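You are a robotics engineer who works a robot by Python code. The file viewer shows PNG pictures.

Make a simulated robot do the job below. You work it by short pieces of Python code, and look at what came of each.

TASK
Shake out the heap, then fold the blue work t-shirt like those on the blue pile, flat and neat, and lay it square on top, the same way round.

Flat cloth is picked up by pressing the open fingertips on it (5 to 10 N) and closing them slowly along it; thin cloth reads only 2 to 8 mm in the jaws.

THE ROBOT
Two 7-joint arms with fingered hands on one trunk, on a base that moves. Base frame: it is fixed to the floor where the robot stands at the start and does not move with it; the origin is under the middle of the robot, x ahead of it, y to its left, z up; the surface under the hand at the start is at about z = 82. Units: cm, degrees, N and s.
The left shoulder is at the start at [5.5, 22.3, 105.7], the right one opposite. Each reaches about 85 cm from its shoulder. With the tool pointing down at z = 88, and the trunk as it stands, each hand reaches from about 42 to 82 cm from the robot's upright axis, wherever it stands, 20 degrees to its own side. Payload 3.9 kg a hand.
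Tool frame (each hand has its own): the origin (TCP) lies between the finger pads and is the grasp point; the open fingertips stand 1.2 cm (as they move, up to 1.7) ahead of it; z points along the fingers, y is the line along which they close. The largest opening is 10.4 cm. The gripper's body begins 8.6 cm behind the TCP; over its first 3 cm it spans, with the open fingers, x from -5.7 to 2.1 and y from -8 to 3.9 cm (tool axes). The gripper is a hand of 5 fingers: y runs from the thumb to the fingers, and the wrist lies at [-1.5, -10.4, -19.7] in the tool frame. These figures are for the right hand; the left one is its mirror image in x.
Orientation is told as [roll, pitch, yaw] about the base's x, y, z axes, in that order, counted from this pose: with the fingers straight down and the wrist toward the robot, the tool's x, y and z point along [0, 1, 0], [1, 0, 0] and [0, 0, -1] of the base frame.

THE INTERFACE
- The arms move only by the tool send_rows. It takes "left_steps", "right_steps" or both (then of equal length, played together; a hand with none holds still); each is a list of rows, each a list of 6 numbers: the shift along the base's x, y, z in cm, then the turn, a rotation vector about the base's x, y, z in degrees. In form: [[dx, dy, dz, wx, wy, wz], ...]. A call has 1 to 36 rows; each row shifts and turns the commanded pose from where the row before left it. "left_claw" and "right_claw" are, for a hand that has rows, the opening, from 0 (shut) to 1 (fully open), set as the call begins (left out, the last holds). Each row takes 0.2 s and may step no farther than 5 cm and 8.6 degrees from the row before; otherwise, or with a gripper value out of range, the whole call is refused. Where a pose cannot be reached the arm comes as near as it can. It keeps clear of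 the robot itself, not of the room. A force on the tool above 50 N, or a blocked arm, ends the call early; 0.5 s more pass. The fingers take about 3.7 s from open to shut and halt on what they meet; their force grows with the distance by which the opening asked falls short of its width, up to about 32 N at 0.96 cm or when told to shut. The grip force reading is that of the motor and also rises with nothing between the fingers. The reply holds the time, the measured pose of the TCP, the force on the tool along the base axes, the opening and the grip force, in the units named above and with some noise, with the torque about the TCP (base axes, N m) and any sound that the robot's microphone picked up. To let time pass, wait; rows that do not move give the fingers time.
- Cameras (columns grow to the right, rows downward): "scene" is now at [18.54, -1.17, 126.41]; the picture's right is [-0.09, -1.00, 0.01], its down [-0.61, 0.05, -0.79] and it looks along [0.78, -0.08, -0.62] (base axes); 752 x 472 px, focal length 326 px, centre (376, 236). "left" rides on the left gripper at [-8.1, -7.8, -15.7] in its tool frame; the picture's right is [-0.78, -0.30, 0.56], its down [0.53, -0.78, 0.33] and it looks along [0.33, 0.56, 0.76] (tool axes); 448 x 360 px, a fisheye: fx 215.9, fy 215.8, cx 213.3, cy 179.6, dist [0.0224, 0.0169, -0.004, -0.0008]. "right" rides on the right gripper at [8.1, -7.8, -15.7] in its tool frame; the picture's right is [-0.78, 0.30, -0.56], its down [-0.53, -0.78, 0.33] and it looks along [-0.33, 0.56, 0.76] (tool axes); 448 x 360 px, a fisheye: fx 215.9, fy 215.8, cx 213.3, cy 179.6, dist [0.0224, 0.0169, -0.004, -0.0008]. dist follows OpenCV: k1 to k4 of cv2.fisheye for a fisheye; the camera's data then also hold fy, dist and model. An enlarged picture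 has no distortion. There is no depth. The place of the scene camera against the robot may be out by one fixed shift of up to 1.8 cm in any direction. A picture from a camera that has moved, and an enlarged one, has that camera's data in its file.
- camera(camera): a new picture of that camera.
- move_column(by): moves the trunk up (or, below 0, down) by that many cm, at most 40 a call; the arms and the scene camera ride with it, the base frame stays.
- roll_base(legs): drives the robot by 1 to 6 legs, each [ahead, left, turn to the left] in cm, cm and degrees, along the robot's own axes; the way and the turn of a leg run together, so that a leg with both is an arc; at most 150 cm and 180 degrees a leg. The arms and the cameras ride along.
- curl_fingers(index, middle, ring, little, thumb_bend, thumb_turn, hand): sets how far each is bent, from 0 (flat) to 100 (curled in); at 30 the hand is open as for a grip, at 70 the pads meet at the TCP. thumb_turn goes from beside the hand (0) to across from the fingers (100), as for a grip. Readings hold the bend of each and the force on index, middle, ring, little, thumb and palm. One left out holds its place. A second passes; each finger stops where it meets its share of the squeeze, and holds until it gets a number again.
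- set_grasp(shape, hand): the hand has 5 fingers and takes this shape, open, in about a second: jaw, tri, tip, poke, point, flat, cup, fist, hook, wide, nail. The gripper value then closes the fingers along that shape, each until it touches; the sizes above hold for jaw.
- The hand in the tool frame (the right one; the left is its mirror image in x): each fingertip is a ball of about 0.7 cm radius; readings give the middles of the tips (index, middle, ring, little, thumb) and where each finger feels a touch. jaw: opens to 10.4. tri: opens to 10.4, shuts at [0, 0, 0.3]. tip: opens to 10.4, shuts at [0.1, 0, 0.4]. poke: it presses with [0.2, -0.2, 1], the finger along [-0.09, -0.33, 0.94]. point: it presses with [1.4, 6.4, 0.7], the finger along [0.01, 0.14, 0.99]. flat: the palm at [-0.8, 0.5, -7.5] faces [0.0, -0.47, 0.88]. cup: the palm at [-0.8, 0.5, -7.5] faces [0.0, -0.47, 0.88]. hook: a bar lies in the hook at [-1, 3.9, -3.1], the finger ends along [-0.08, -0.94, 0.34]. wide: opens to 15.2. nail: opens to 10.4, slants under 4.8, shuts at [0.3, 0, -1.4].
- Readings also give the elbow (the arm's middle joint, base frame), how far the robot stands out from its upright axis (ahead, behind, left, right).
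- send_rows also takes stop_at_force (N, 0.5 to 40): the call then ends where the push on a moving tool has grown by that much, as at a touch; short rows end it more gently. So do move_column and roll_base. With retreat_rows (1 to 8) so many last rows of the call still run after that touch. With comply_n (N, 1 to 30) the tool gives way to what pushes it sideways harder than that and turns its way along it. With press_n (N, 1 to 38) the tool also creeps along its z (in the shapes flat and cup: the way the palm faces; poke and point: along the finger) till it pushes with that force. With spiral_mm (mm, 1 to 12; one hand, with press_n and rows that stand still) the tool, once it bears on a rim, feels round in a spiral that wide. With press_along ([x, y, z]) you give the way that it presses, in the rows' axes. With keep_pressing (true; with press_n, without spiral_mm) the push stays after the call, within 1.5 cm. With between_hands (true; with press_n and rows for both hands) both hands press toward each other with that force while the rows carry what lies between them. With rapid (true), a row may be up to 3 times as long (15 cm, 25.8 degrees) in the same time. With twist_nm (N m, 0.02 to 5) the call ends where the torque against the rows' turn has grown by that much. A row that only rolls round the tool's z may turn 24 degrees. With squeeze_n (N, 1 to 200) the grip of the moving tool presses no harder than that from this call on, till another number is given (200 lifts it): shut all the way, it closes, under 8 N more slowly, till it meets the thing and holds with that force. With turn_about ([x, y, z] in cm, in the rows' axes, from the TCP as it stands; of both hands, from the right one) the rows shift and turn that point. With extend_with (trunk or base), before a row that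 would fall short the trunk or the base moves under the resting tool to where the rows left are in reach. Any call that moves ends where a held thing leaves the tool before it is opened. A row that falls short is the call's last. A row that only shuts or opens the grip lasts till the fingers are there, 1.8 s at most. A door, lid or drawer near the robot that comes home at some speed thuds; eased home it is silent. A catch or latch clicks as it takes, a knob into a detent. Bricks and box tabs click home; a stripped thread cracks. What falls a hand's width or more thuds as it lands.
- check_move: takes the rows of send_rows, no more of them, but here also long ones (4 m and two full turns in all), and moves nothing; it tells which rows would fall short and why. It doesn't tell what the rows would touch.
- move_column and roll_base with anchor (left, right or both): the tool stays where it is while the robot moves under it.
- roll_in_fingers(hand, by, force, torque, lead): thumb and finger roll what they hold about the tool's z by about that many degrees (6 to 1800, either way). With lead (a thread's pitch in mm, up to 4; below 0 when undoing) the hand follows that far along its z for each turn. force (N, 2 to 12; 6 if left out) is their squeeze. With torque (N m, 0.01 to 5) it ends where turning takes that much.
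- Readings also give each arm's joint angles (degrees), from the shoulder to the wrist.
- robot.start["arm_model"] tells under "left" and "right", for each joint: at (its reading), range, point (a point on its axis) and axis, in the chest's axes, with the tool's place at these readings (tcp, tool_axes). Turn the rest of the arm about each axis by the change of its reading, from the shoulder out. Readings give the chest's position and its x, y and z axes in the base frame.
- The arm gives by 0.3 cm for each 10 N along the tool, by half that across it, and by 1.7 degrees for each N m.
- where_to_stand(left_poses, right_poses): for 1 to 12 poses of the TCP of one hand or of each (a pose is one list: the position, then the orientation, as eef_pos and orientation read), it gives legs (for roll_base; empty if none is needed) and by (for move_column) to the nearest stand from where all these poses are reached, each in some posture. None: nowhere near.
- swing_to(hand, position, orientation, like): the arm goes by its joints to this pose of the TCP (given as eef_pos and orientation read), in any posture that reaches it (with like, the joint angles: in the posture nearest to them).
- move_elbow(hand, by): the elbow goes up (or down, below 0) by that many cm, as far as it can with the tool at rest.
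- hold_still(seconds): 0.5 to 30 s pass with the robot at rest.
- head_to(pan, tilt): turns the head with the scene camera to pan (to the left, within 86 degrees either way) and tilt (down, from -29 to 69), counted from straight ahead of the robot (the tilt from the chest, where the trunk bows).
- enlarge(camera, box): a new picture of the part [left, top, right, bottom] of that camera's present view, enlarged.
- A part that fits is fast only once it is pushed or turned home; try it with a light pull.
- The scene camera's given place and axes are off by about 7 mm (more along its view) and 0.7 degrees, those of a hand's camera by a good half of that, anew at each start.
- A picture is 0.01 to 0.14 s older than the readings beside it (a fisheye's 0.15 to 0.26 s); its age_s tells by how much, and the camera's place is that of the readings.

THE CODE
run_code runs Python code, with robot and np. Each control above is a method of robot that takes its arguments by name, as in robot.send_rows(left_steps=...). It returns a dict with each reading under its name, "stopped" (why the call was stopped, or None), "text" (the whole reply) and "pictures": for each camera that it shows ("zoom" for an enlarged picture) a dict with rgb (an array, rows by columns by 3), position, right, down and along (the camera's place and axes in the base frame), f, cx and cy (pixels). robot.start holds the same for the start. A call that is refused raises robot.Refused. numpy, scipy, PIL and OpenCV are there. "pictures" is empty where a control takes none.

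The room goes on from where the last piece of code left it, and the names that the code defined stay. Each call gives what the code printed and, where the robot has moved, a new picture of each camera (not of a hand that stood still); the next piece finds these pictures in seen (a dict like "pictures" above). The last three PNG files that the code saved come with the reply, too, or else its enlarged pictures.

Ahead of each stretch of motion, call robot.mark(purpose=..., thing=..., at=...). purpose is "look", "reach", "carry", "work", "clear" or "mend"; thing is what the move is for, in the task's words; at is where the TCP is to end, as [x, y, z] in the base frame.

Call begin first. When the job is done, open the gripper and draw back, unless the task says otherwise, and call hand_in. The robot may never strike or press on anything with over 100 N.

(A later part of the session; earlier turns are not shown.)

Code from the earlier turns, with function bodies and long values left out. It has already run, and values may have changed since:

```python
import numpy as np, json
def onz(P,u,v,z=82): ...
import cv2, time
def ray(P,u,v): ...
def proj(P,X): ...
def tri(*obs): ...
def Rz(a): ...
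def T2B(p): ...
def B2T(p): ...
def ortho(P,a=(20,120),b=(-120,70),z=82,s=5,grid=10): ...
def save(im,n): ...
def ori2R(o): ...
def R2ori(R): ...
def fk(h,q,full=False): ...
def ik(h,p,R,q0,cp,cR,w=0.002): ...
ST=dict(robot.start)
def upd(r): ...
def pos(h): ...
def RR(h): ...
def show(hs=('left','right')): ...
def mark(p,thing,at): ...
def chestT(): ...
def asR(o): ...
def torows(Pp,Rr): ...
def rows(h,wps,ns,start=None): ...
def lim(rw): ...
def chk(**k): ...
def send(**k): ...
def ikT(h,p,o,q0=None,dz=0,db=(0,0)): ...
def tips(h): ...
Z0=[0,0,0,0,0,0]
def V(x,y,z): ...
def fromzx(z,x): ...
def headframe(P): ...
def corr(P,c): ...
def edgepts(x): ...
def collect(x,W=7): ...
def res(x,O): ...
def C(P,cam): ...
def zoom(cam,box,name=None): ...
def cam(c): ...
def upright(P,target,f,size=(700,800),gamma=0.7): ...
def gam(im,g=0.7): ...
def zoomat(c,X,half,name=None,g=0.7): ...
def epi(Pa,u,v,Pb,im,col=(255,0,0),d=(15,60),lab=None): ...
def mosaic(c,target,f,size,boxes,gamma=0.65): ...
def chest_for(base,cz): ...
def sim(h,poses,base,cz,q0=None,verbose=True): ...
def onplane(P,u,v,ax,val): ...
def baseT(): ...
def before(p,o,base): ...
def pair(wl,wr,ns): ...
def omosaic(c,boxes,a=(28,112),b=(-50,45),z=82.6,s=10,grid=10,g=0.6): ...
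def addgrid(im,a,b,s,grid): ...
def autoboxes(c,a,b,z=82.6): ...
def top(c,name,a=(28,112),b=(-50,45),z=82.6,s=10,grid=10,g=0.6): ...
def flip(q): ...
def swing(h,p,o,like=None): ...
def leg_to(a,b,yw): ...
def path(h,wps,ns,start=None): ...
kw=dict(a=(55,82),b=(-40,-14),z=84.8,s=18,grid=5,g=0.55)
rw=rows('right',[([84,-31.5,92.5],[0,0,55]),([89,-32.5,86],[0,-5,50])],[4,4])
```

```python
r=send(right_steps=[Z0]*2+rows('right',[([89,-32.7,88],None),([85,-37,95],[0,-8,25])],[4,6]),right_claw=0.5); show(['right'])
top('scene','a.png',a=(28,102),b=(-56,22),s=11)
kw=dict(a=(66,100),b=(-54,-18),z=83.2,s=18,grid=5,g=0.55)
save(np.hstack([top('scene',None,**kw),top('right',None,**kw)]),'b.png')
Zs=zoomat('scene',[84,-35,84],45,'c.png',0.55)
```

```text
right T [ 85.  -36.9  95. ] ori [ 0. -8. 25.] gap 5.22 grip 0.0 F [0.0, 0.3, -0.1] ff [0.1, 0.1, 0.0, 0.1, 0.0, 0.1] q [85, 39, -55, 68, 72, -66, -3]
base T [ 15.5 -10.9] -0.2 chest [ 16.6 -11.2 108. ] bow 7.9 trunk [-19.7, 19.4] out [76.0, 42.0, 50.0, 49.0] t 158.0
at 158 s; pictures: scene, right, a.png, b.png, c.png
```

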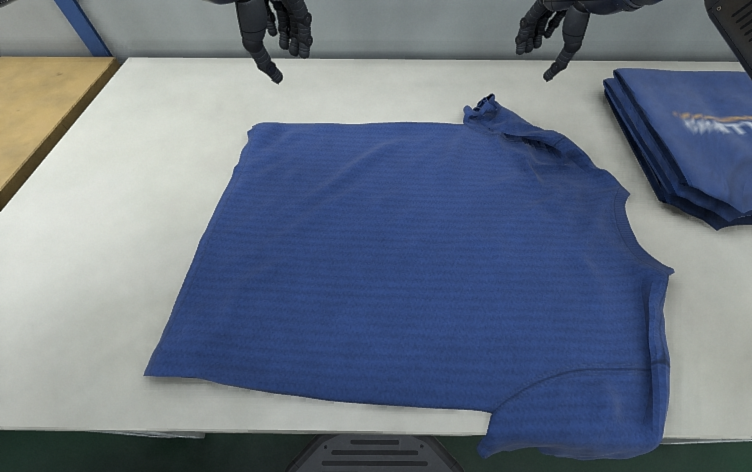

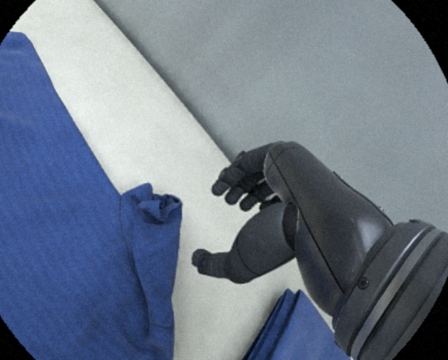

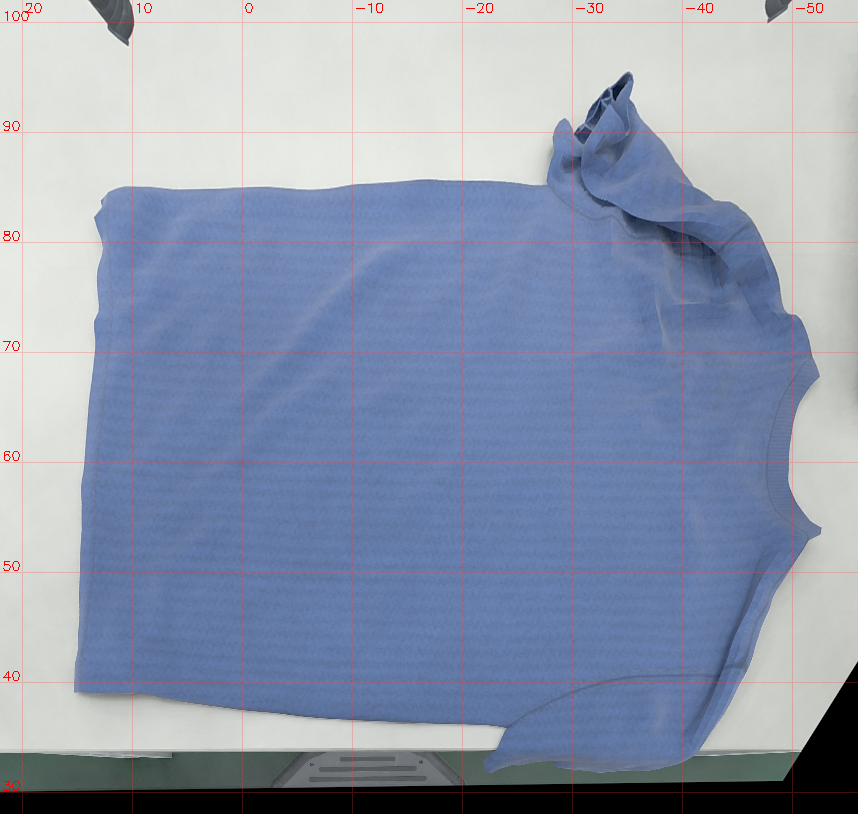

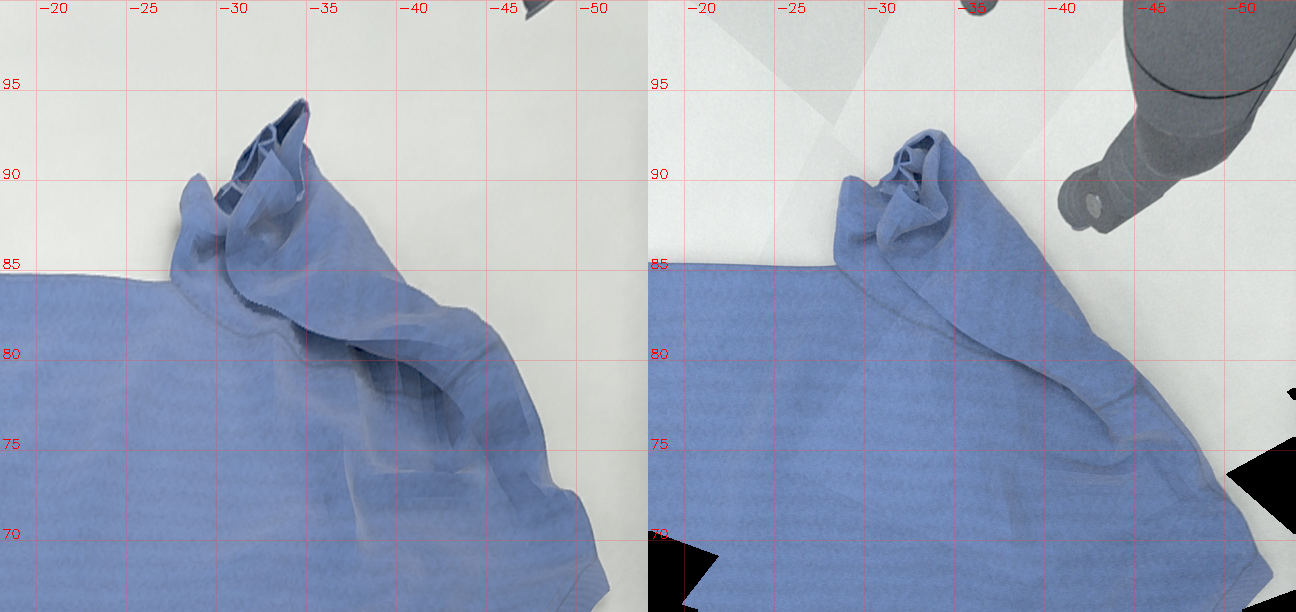

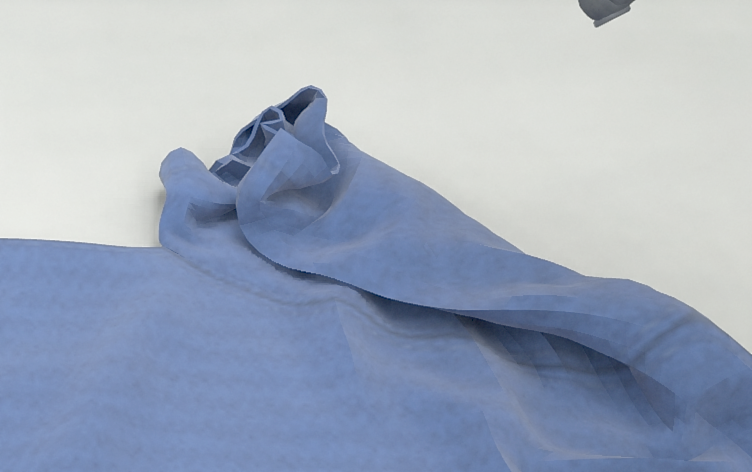

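```python
Zr=zoomat('right',[87,-33,84],36); Ur=upright(Zr,[87,-33,84],2000,(750,700),0.55); save(Ur['rgb'],'a.png')
Zl=zoomat('left',[84,-36,84],32); Ul=upright(Zl,[84,-36,84],2400,(750,600),0.55); save(Ul['rgb'],'b.png')
Zs=zoomat('scene',[85,-35,84],30,'c.png',0.55)
```

```text
at 158 s; pictures: a.png, b.png, c.png
```

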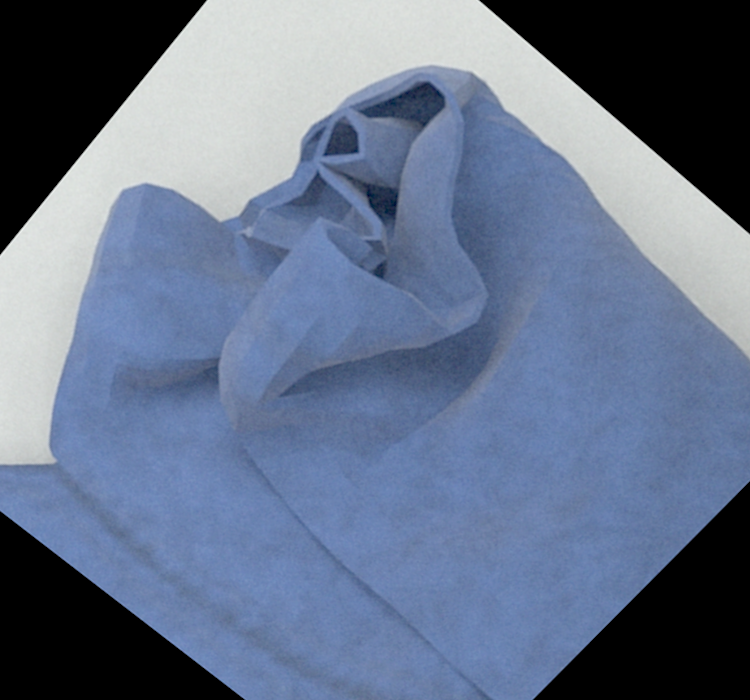

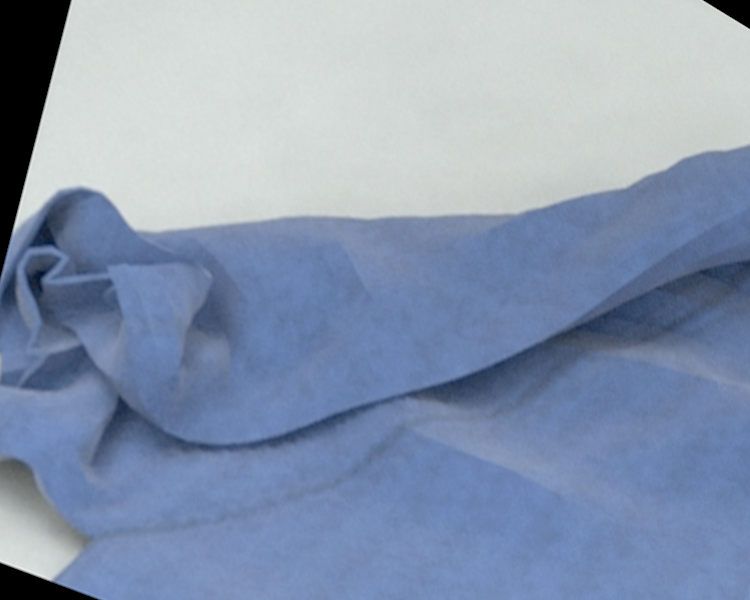

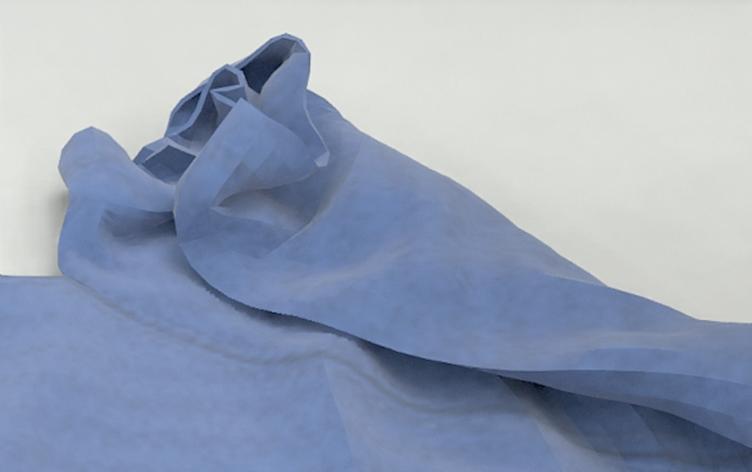

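```python
show()
for n,r,s,l in [('topcorner',(322,220),(240,99),(108,266)),('cufffold',(485,300),(325,160),(208,272)),('rim',(430,67),(285,35),(75,188)),('bend',(222,385),(176,215),(135,410)),('armpit',(56,461),(63,275),(90,538)),('under',(140,185),(88,128),(0,395))]:
    X,e=tri((Ur,*r),(Zs,*s),(Ul,*l)); X2,e2=tri((Ur,*r),(Zs,*s)); print(n,B2T(X).round(1),e,B2T(X2).round(1),e2)
# the lip of the top edge: scene points against the right camera's line
for u in [(230,298),(300,320),(380,345),(470,368)]:
    print(u,[B2T(onz(Zs,*u,z)).round(1) for z in (83,84,85)])
for u in [(260,470),(340,562),(410,628),(485,695)]:
    print(u,[B2T(onz(Ur,*u,z)).round(1) for z in (83,84,85)])
```

```text
left T [ 74.9   0.3 100.1] ori [ -0. -10. -31.] gap 3.66 grip 0.1 F [0.1, 0.1, 0.0] ff [0.0, 0.1, 0.0, 0.0, 0.1, 0.0] q [107, 43, -84, 98, 77, -58, 29]
right T [ 85.  -36.9  95. ] ori [ 0. -8. 25.] gap 5.22 grip 0.0 F [0.0, 0.3, -0.1] ff [0.1, 0.1, 0.0, 0.1, 0.0, 0.1] q [85, 39, -55, 68, 72, -66, -3]
base T [ 15.5 -10.9] -0.2 chest [ 16.6 -11.2 108. ] bow 7.9 trunk [-19.7, 19.4] out [76.0, 42.0, 50.0, 49.0] t 158.0
topcorner [ 88.2 -32.   85.5] [0.15, 0.29, 0.16] [ 88.6 -32.   85.1] [0.15, 0.15]
cufffold [ 87.6 -34.4  84.3] [0.23, 0.34, 0.26] [ 88.2 -34.5  83.8] [0.16, 0.16]
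rim [ 90.4 -33.5  85.9] [0.29, 0.37, 0.31] [ 91.4 -33.6  85.1] [0.06, 0.06]
bend [ 86.6 -30.7  83.4] [0.09, 0.18, 0.12] [ 86.8 -30.7  83.2] [0.08, 0.08]
armpit [ 85.8 -28.1  82.2] [0.1, 0.21, 0.13] [ 86.1 -28.1  81.9] [0.11, 0.11]
under [ 89.3 -29.1  83.9] [0.44, 0.47, 0.55] [ 90.4 -29.   83.1] [0.1, 0.1]
(230, 298) [array([ 83.9, -31.5,  83. ]), array([ 82.6, -31. ,  84. ]), array([ 81.3, -30.5,  85. ])]
(300, 320) [array([ 83.1, -33. ,  83. ]), array([ 81.8, -32.5,  84. ]), array([ 80.5, -31.9,  85. ])]
(380, 345) [array([ 82.2, -34.7,  83. ]), array([ 81. , -34.1,  84. ]), array([ 79.7, -33.6,  85. ])]
(470, 368) [array([ 81.5, -36.7,  83. ]), array([ 80.2, -36.1,  84. ]), array([ 79. , -35.4,  85. ])]
(260, 470) [array([ 85.5, -31.4,  83. ]), array([ 85. , -31.5,  84. ]), array([ 84.5, -31.6,  85. ])]
(340, 562) [array([ 84. , -32.6,  83. ]), array([ 83.6, -32.7,  84. ]), array([ 83.2, -32.7,  85. ])]
(410, 628) [array([ 83.1, -33.7,  83. ]), array([ 82.7, -33.7,  84. ]), array([ 82.3, -33.7,  85. ])]
(485, 695) [array([ 82.2, -34.8,  83. ]), array([ 81.8, -34.7,  84. ]), array([ 81.4, -34.7,  85. ])]
at 158 s; pictures: none, as the robot has not moved
```

```python
mark('reach','blue work t-shirt (far sleeve corner)',[87.7,-32.1,84.6])
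upd(robot.set_grasp(shape='tip',hand='right')); print(ST['right_fingertips'],ST['right_bend'])
rw=rows('right',[([87,-32.8,91],[0,-4,12]),([87.7,-32.2,88],[0,-3,12])],[8,6]); print(lim(rw))
r=send(right_steps=rw,right_claw=0.22); show(['right']); print(ST['right_fingertips']); print(B2T(tips('right')))
Zr=zoomat('right',[88,-32,85],45,'a.png',0.55); Zs=zoomat('scene',[87,-32,86],30,'b.png',0.55)
```

```text
[[-0.05, 5.38, 0.35], [-0.96, -0.39, -4.17], [-2.58, -0.79, -5.34], [-3.71, -0.8, -5.6], [0.05, -5.95, 0.16]] [32.0, 90.0, 94.0, 93.0, 30.0, 98.0]
(np.float64(0.9), np.float64(1.7), 14)
right T [ 87.7 -32.2  88. ] ori [ 0. -3. 12.] gap 2.29 grip 0.0 F [0.1, 0.3, 0.0] ff [0.0, 0.0, 0.0, 0.0, 0.0, 0.0] q [84, 29, -60, 61, 57, -64, 16]
base T [ 15.5 -10.9] -0.2 chest [ 16.6 -11.2 108. ] bow 7.9 trunk [-19.7, 19.4] out [77.0, 42.0, 50.0, 44.0] t 162.3
[[-0.05, 1.81, 0.35], [-0.94, -0.41, -4.77], [-2.47, -0.64, -5.51], [-3.81, -0.81, -6.19], [-0.06, -1.95, 0.27]]
[[ 89.51 -31.83  87.74]
 [ 87.25 -33.22  92.73]
 [ 87.3  -34.78  93.45]
 [ 87.37 -36.13  94.12]
 [ 85.84 -32.61  87.61]]
at 162 s; pictures: scene, right, a.png, b.png
```

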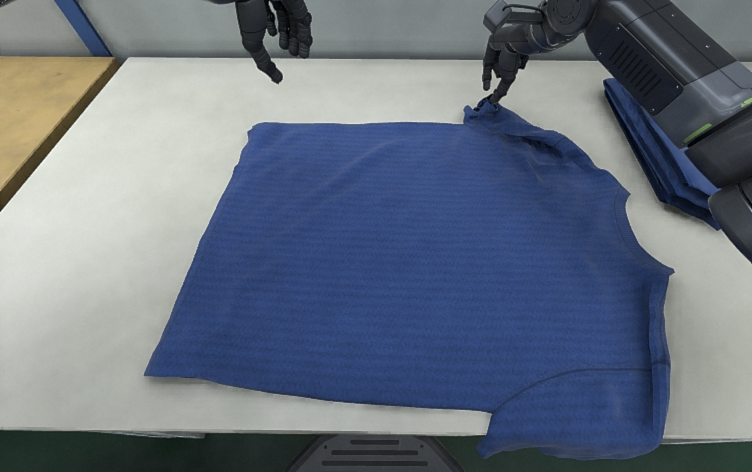

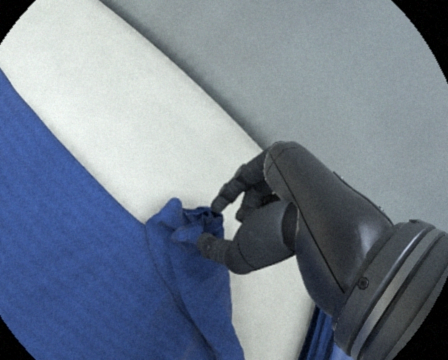

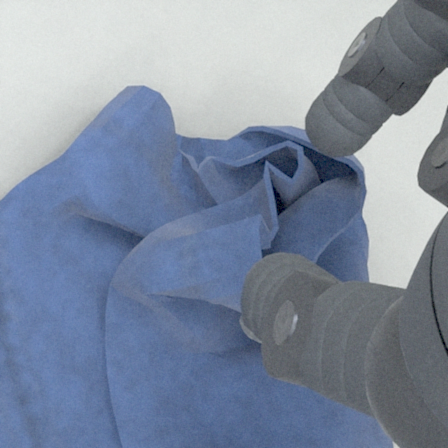

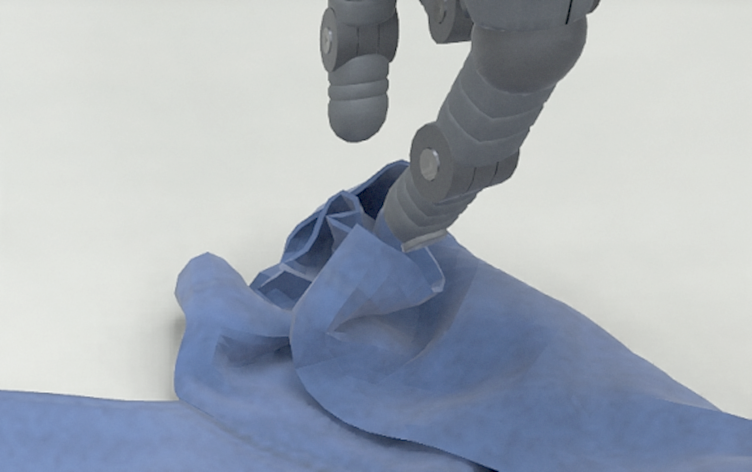

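```python
for n,r,s in [('corner',(261,216),(356,224)),('zig',(266,165),(327,214)),('zig2',(300,148),(345,191))]:
    X,e=tri((Zr,*r),(Zs,*s)); print(n,B2T(X).round(1),e)
print(proj(Zr,tips('right')[[0,4]]).round(0),proj(Zs,tips('right')[[0,4]]).round(0))
def ghost(Z,h,d,idx=(0,1,2,4),g=0.55):
    im=gam(Z['rgb'],g).copy()
    for X in tips(h)[list(idx)]+T2B(d):
        u=proj(Z,X); r=0.7*Z['f']/((X-Z['position'])@Z['along']); cv2.circle(im,(int(u[0]),int(u[1])),int(r),(255,80,0),1)
    return im
d=[-0.2,0.1,-3.4]
save(ghost(Zr,'right',d,(0,4)),'a.png'); save(ghost(Zs,'right',d,(0,4)),'b.png')
```

```text
corner [ 88.  -32.   85.7] [0.33, 0.33]
zig [ 89.5 -31.8  84.9] [0.33, 0.33]
zig2 [ 90.5 -32.3  85. ] [0.27, 0.27]
[[330. 120.]
 [273. 292.]] [[376. 108.]
 [436. 204.]]
at 162 s; pictures: a.png, b.png
```

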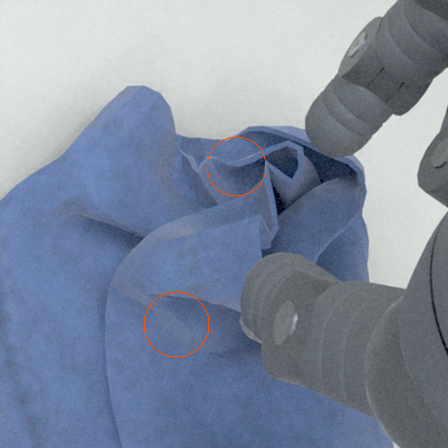

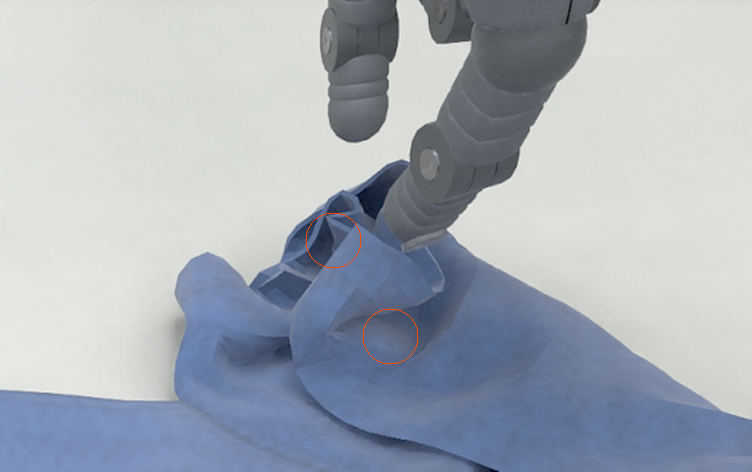

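```python
r=send(right_steps=rows('right',[(pos('right')+[-0.3,0,-3.45],None)],[4]))
Zr=zoomat('right',[88,-32,85],45,'a.png',0.55)
r=send(right_steps=[Z0],right_claw=0,squeeze_n=15); show(['right'])
Zr=zoomat('right',[88,-32,85],45,'b.png',0.55)
mark('work','blue work t-shirt (spread the far sleeve)',[95,-39,86])
r=send(right_steps=rows('right',[([87.8,-33,87.5],None),([90,-37,91.5],[0,-8,8])],[3,4])); show(['right'])
Zs=zoomat('scene',[87,-36,87],45,'c.png',0.55)
```

```text
right T [ 87.4 -32.2  84.5] ori [-0. -3. 12.] gap 0.0 grip 14.9 F [0.0, 0.6, 0.1] ff [0.0, 0.0, 0.0, 0.0, 0.0, 0.1] q [81, 29, -63, 62, 56, -60, 18]
base T [ 15.5 -10.9] -0.2 chest [ 16.6 -11.2 108.1] bow 7.9 trunk [-19.7, 19.4] out [76.0, 42.0, 50.0, 45.0] t 166.3
right T [ 90.  -37.1  91.5] ori [ 0. -8.  8.] gap 0.0 grip 15.2 F [0.0, 0.5, -0.2] ff [0.1, 0.0, 0.1, 0.1, 0.0, 0.1] q [86, 31, -59, 57, 57, -61, 14]
base T [ 15.5 -10.9] -0.2 chest [ 16.6 -11.2 108.1] bow 7.9 trunk [-19.7, 19.4] out [78.0, 42.0, 50.0, 45.0] t 168.2
at 169 s; pictures: scene, right, a.png, b.png, c.png
```

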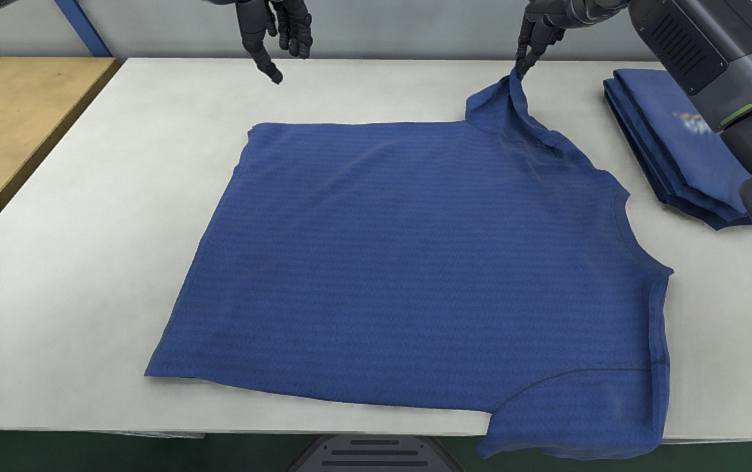

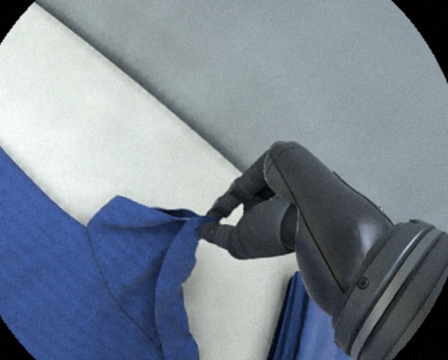

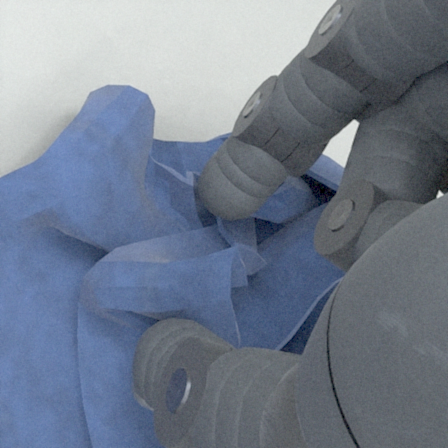

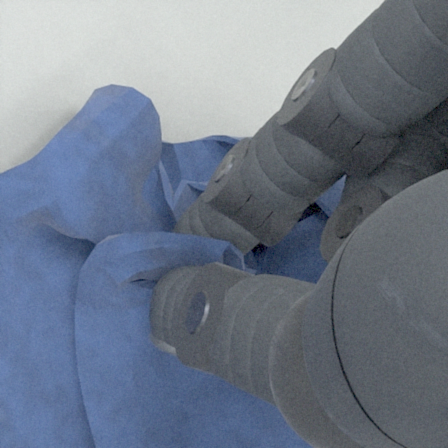

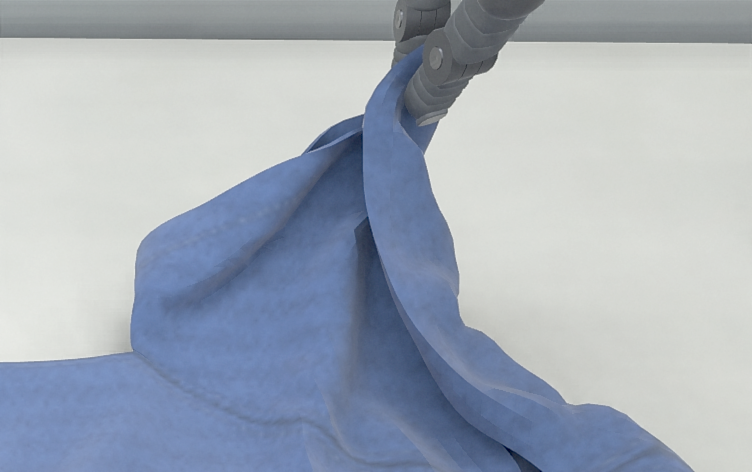

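```python
rw=rows('right',[([92.5,-40.5,89.5],[-6,-16,22]),([94.3,-42,84.6],[-14,-24,32])],[4,4]); chk(right_steps=rw)
print(ori2R([-14,-24,32])[:,2])
```

```text
right_steps (np.float64(1.6), np.float64(4.1), 8)
every row is in reach
right fingertips at the last pose, as now bent (base frame): [[103.3, -7.4, 84.3], [100.8, -9.6, 89.9], [101.5, -10.9, 90.8], [102.1, -11.9, 91.4], [102.6, -8.5, 83.9]]
[ 0.46  0.   -0.89]
at 169 s; pictures: scene
```

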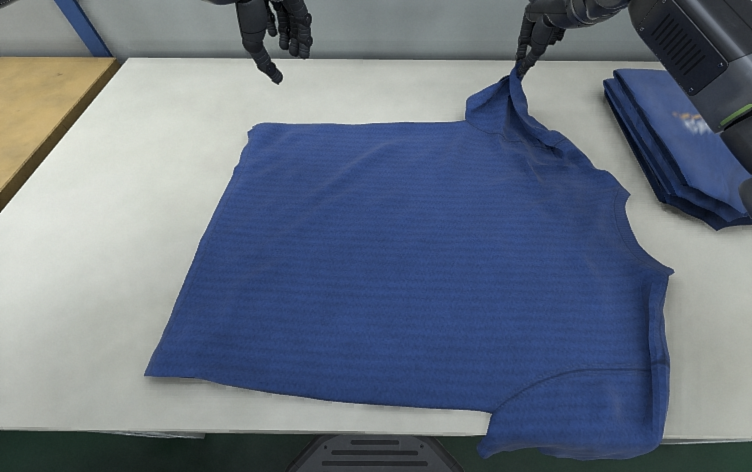

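```python
def zy(z,y):
    z=np.array(z,float); z/=np.linalg.norm(z); y=np.array(y,float); y-=z*(y@z); y/=np.linalg.norm(y); return np.array([np.cross(y,z),y,z]).T
def yv(a): return [np.cos(np.radians(a)),np.sin(np.radians(a)),0]
for z,yw in [([0.15,0.35,-1],30),([0.2,0.3,-1],35),([0.25,0.3,-1],40)]:
    R=zy(z,yv(yw)); c,cR_=chestT(); q,e=ik('right',[94,-42,84.5],R,np.array(ST['right_joint angles']),c,cR_); pts=fk('right',q,True)[2]
    print(z,yw,q.round(0),round(e,2),[(c+cR_@p).round(0) for p in pts[3:]])
```

```text
[0.15, 0.35, -1] 30 [ 88.  20. -51.   7. 105. -54. -56.] 2.31 [array([ 51., -43., 103.]), array([ 60., -47., 101.]), array([ 80., -53., 100.]), array([ 84., -50.,  97.])]
[0.2, 0.3, -1] 35 [ 88.  21. -50.   7. 106. -54. -65.] 2.19 [array([ 51., -43., 103.]), array([ 60., -47., 101.]), array([ 80., -53.,  99.]), array([ 84., -50.,  96.])]
[0.25, 0.3, -1] 40 [ 87.  21. -48.   7. 108. -55. -73.] 2.34 [array([ 51., -44., 103.]), array([ 60., -48., 101.]), array([ 80., -53.,  99.]), array([ 83., -50.,  96.])]
at 169 s; pictures: none, as the robot has not moved
```

```python
R=zy([0.33,0.1,-1],yv(28))
rw=rows('right',[([92.3,-40.5,89.5],zy([0.25,0.05,-1],yv(18))),([93.6,-42.3,85],R)],[3,4]); chk(right_steps=rw)
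r=send(right_steps=rw); show(['right'])
Zs=zoomat('scene',[87,-38,85],45,'a.png',0.55)
r=send(right_steps=[Z0]*5,right_claw=0.3)
r=send(right_steps=rows('right',[([93.6,-42.5,88.5],None),([90,-40,94],[0,-8,10])],[3,4])); show(['right'])
kw=dict(a=(66,102),b=(-54,-18),z=82.8,s=18,grid=5,g=0.55)
save(np.hstack([top('scene',None,**kw),top('right',None,**kw)]),'b.png')
Zs=zoomat('scene',[87,-38,85],45,'c.png',0.55)
```

```text
right_steps (np.float64(1.8), np.float64(4.1), 7)
every row is in reach
right fingertips at the last pose, as now bent (base frame): [[102.7, -7.9, 84.7], [101.3, -10.3, 90.5], [102.2, -11.6, 91.3], [102.9, -12.7, 91.7], [101.9, -9.0, 84.3]]
right T [ 93.7 -42.3  84.9] ori [ -4. -19.  29.] gap 0.0 grip 15.0 F [-0.3, 0.6, -0.1] ff [0.1, 0.1, 0.1, 0.1, 0.0, 0.1] q [80, 27, -45, 31, 84, -46, -46]
base T [ 15.5 -10.9] -0.2 chest [ 16.6 -11.2 108.1] bow 7.9 trunk [-19.7, 19.4] out [81.0, 42.0, 50.0, 45.0] t 170.6
right T [ 89.9 -40.   93.9] ori [-0. -8. 10.] gap 3.26 grip 0.0 F [0.1, 0.1, 0.0] ff [0.0, 0.0, 0.0, 0.1, 0.0, 0.0] q [89, 34, -59, 55, 63, -61, 7]
base T [ 15.5 -10.9] -0.2 chest [ 16.5 -11.2 108.1] bow 7.9 trunk [-19.7, 19.4] out [79.0, 42.0, 50.0, 46.0] t 175.1
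at 175 s; pictures: scene, right, a.png, b.png, c.png
```

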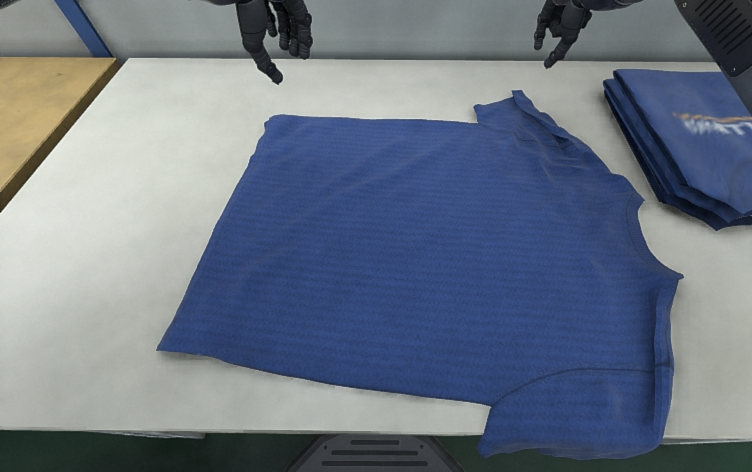

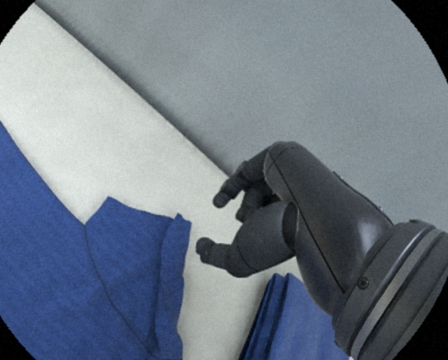

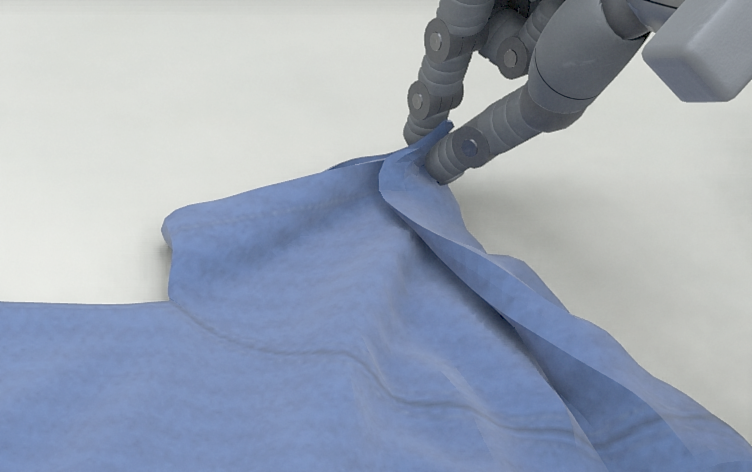

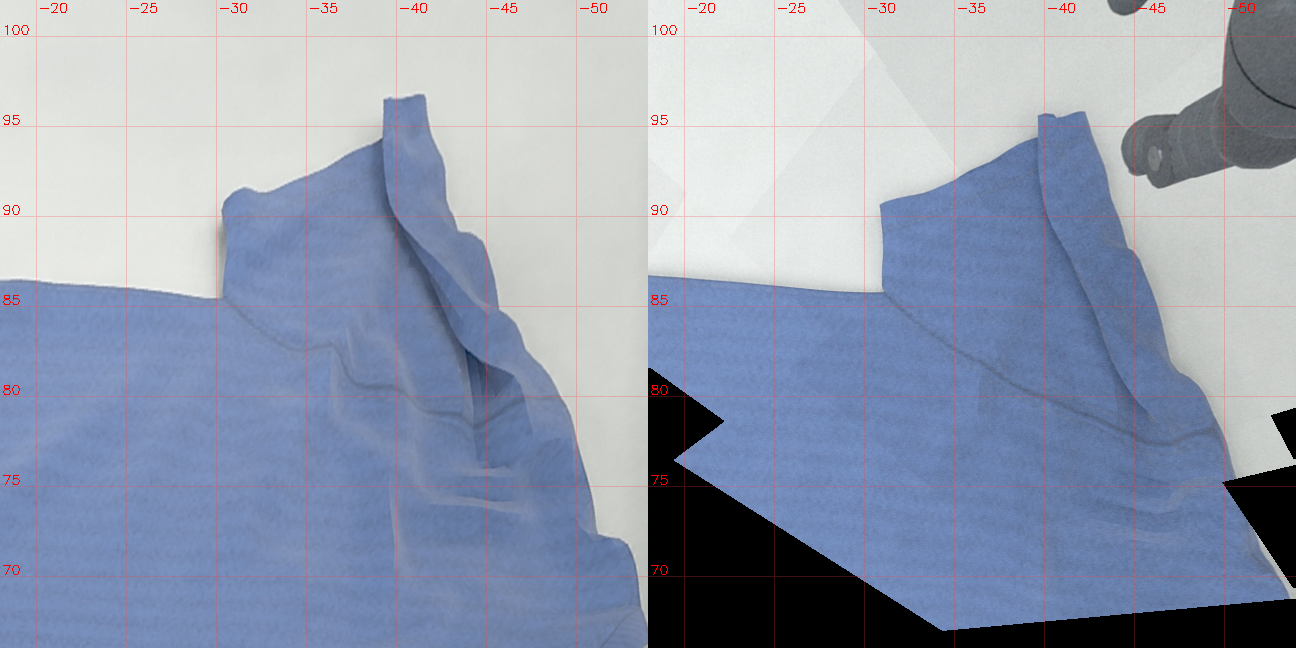

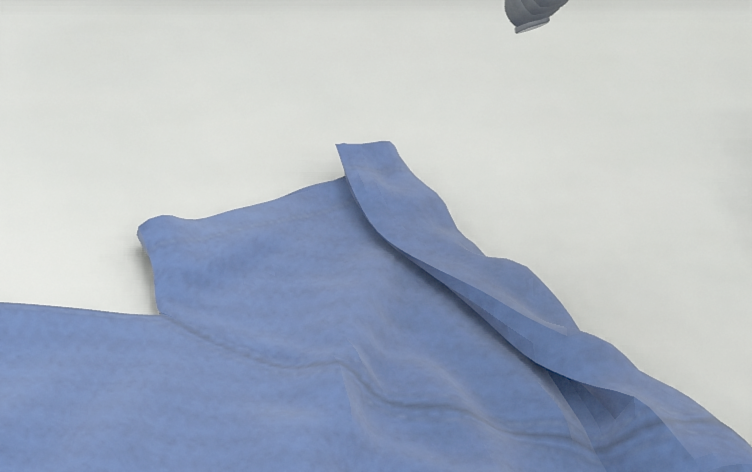

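```python
top('scene','a.png',a=(28,102),b=(-62,22),s=12)
top('left','b.png',a=(60,100),b=(-20,22),s=16,grid=5)
Zs=zoomat('scene',[85,9,83],30,'c.png',0.55)
```

```text
at 175 s; pictures: a.png, b.png, c.png
```

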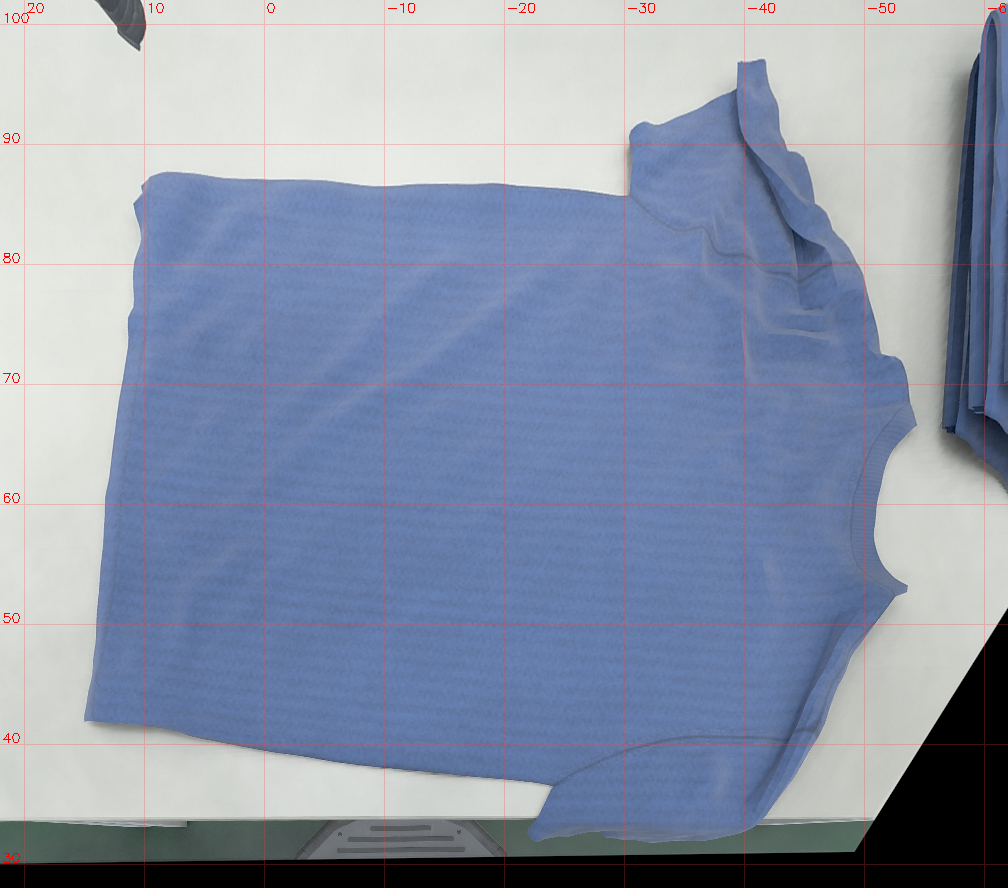

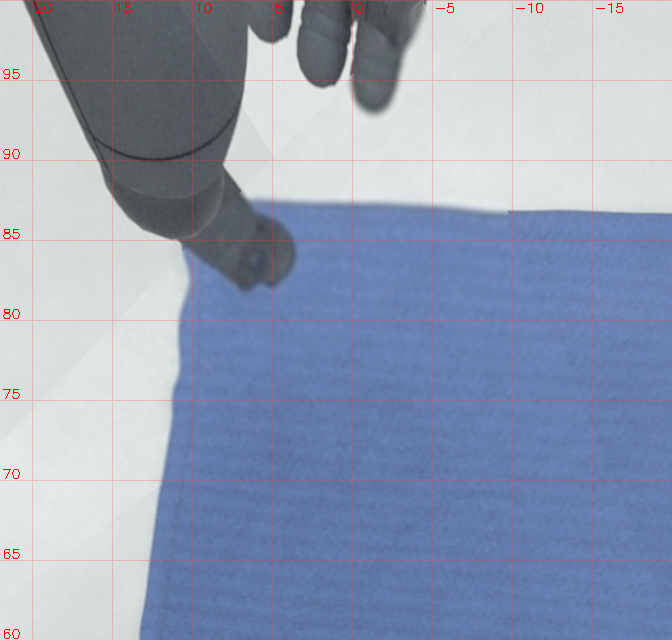

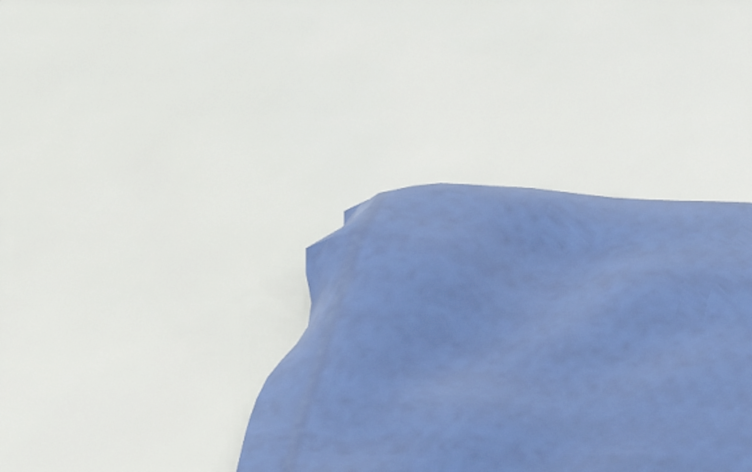

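```python
B3=(19.5,-12,0)
sim('right',[([94,-41,83.2],[0,3,0]),([80,-40,101],[0,-10,0])],B3,108); sim('left',[([85.3,8,83.2],[0,3,-5]),([83,8,90],[0,-5,-5])],B3,108)
sim('right',[([68,-38,101],[0,-15,0]),([55,-37.5,85],[0,-30,0])],(4,-12,0),108); sim('left',[([69.5,9.3,84.5],[0,-30,-5])],(4,-12,0),108)
mark('reach','blue work t-shirt (far hem corner and sleeve)',[94,-41,83.2])
t0=ST['clock']; upd(robot.roll_base(legs=[leg_to(*B3)])); print(ST['clock']-t0)
L,R_=pair([([84.5,7,93],[0,0,-8]),([85.3,8,88],[0,2,-5])],[([94,-41,91],[0,0,2]),([94,-41,88],[0,2,0])],[5,3])
r=send(left_steps=L,right_steps=R_,left_claw=0.5,right_claw=0.42); show()
Zl=zoomat('left',[86,8,83],50); Zr=zoomat('right',[94,-41,83],50)
save(np.hstack([ghost(Zl,'left',[0,0,-4.8]),ghost(Zr,'right',[0,0,-4.8],(0,4))]),'a.png')
kw=dict(a=(76,94),b=(0,18),z=83,s=25,grid=5,g=0.55); im1=np.hstack([top('scene',None,**kw),top('left',None,**kw)])
kw=dict(a=(84,102),b=(-49,-31),z=83,s=25,grid=5,g=0.55); im2=np.hstack([top('scene',None,**kw),top('right',None,**kw)])
save(np.vstack([im1,im2]),'b.png')
```

```text
right [ 94. -41.  83.] [ 85.  26. -63.  42.  59. -62.  14.] 0.0 elbow [ 55. -47. 102.]
  right [ 80 -40 101] [ 88.  53. -56. 101.  57. -81.  40.] 0.0 elbow [ 46. -59. 105.]
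  left [85.  8. 83.] [ 95.  38. -93.  79.  66. -59.  44.] 0.0 elbow [ 52.  29. 106.]
  left [83  8 90] [100.  45. -90.  94.  60. -62.  52.] 0.0 elbow [ 50.  32. 108.]
  right [ 68 -38 101] [ 87.  48. -56.  97.  50. -77.  41.] 0.0 elbow [ 32. -57. 104.]
  right [ 55. -38.  85.] [ 52.  69. -63. 133.   3. -62.  79.] 0.0 elbow [ 19. -64.  99.]
  left [70.  9. 84.] [ 72.  50. -75. 102.  12. -48.  71.] 0.0 elbow [30. 34. 98.]
1.5
left T [85.5  8.  87.9] ori [-0.  2. -5.] gap 5.18 grip 0.1 F [0.1, 0.2, -0.3] ff [0.0, 0.1, 0.0, 0.0, 0.0, 0.0] q [99, 38, -91, 79, 69, -62, 42]
right T [ 94.1 -41.1  88. ] ori [0. 2. 0.] gap 4.37 grip 0.0 F [-0.1, 0.3, 0.0] ff [0.0, 0.0, 0.0, 0.0, 0.0, 0.1] q [89, 26, -62, 42, 59, -65, 14]
base T [ 19.6 -12.3] 0.5 chest [ 20.6 -12.3 108.2] bow 7.8 trunk [-19.8, 19.3] out [80.0, 41.0, 48.0, 42.0] t 179.4
at 179 s; pictures: scene, right, left, a.png, b.png
```

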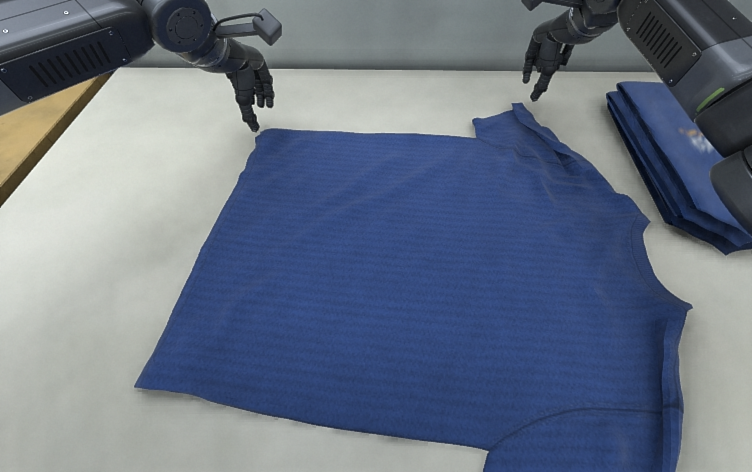

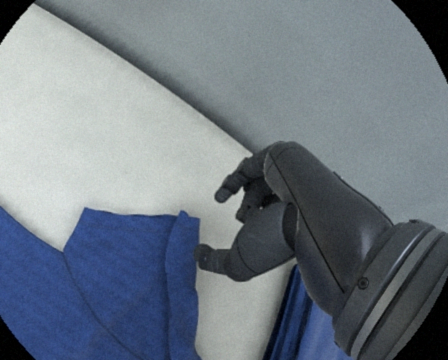

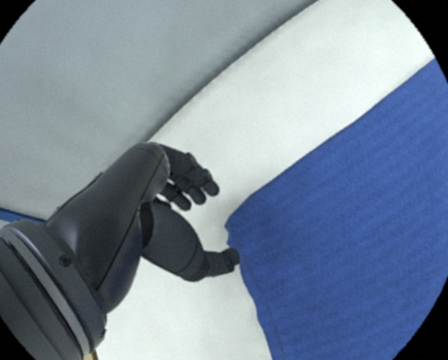

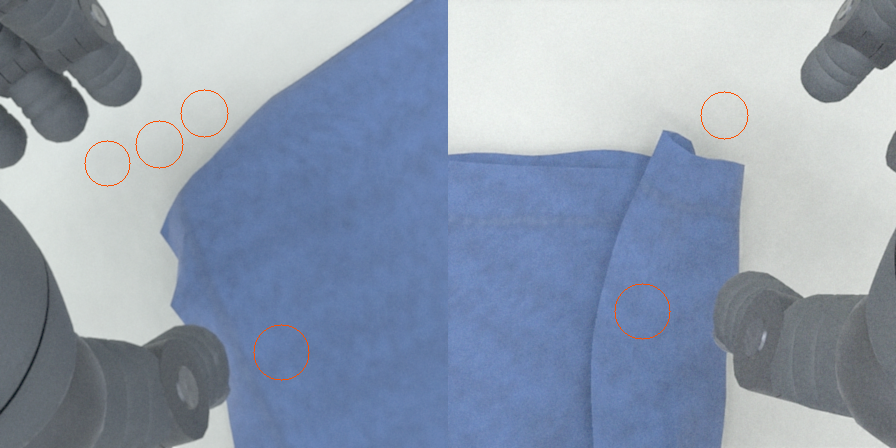

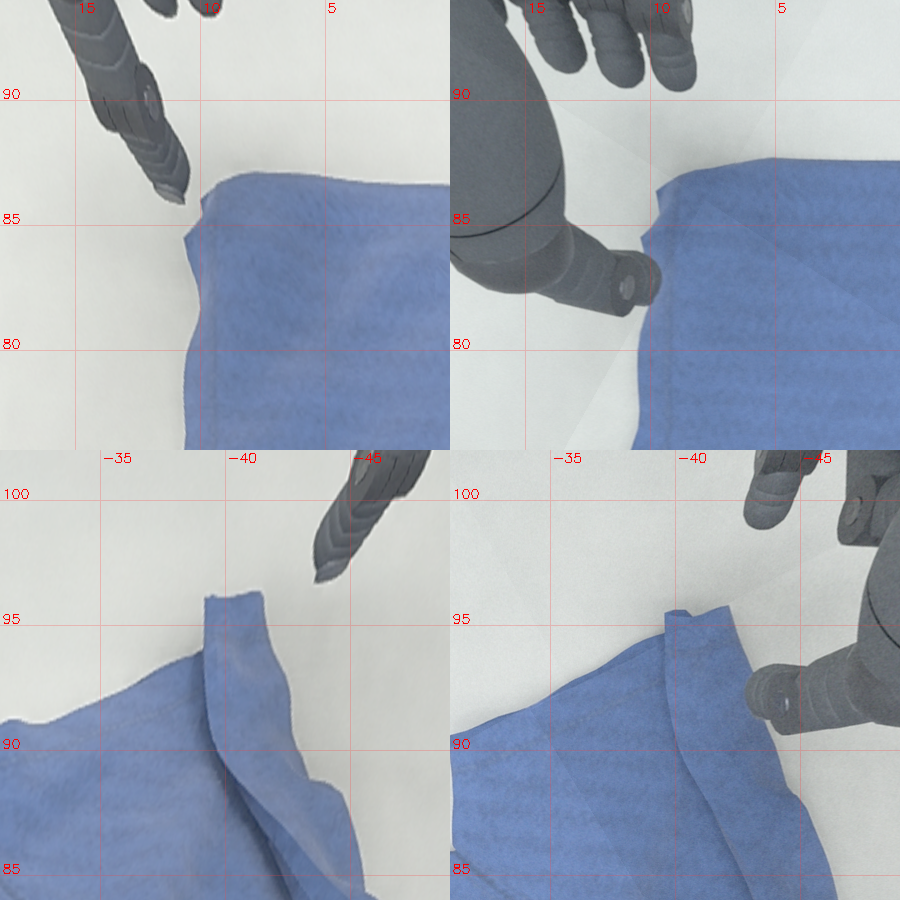

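```python
L,R_=pair([([85.4,7.3,83.6],[0,3,-5])],[([94,-41,83.7],[0,3,0])],[4])
r=send(left_steps=L,right_steps=R_)
r=send(left_steps=[Z0]*4,right_steps=[Z0]*4,press_n=5); show()
print(B2T(tips('left'))[[0,1,4]],B2T(tips('right'))[[0,4]])
r=send(left_steps=[Z0]*11,right_steps=[Z0]*11,left_claw=0,right_claw=0,press_n=5,squeeze_n=15); show()
Zl=zoomat('left',[86,8,83],50); Zr=zoomat('right',[94,-41,83],50)
save(np.hstack([gam(Zl['rgb'],.55),gam(Zr['rgb'],.55)]),'a.png')
```

```text
left T [85.4  7.3 83.3] ori [ 0.  2. -5.] gap 5.14 grip 0.0 F [-0.7, 0.9, 5.4] ff [4.7, 0.9, 0.0, 0.0, 0.0, 0.0] q [94, 36, -92, 77, 65, -58, 43]
right T [ 94.  -41.   83.4] ori [0. 3. 0.] gap 4.25 grip 0.0 F [0.7, -0.1, 5.5] ff [2.3, 0.1, 0.0, 0.0, 0.0, 0.0] q [85, 24, -62, 39, 58, -61, 12]
base T [ 19.6 -12.3] 0.5 chest [ 20.4 -12.2 108.2] bow 7.7 trunk [-19.8, 19.3] out [80.0, 42.0, 47.0, 41.0] t 182.0
[[88.56  6.37 82.78]
 [88.66  8.07 82.84]
 [82.02  7.53 83.23]] [[ 96.91 -41.07  82.8 ]
 [ 91.02 -40.94  83.29]]
left T [85.3  7.2 83.3] ori [ 0.  3. -5.] gap 0.0 grip 15.3 F [-0.5, -0.9, 5.0] ff [0.0, 1.2, 0.0, 0.1, 0.0, 0.0] q [94, 36, -92, 77, 66, -59, 43]
right T [ 94.  -41.   83.4] ori [ 0.  3. -0.] gap 0.0 grip 15.1 F [-0.8, 0.6, 4.9] ff [0.0, 0.2, 0.0, 0.0, 0.0, 0.0] q [85, 24, -62, 39, 58, -62, 12]
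base T [ 19.6 -12.3] 0.5 chest [ 20.4 -12.3 108.2] bow 7.7 trunk [-19.8, 19.3] out [79.0, 42.0, 47.0, 41.0] t 187.1
at 187 s; pictures: scene, right, left, a.png
```

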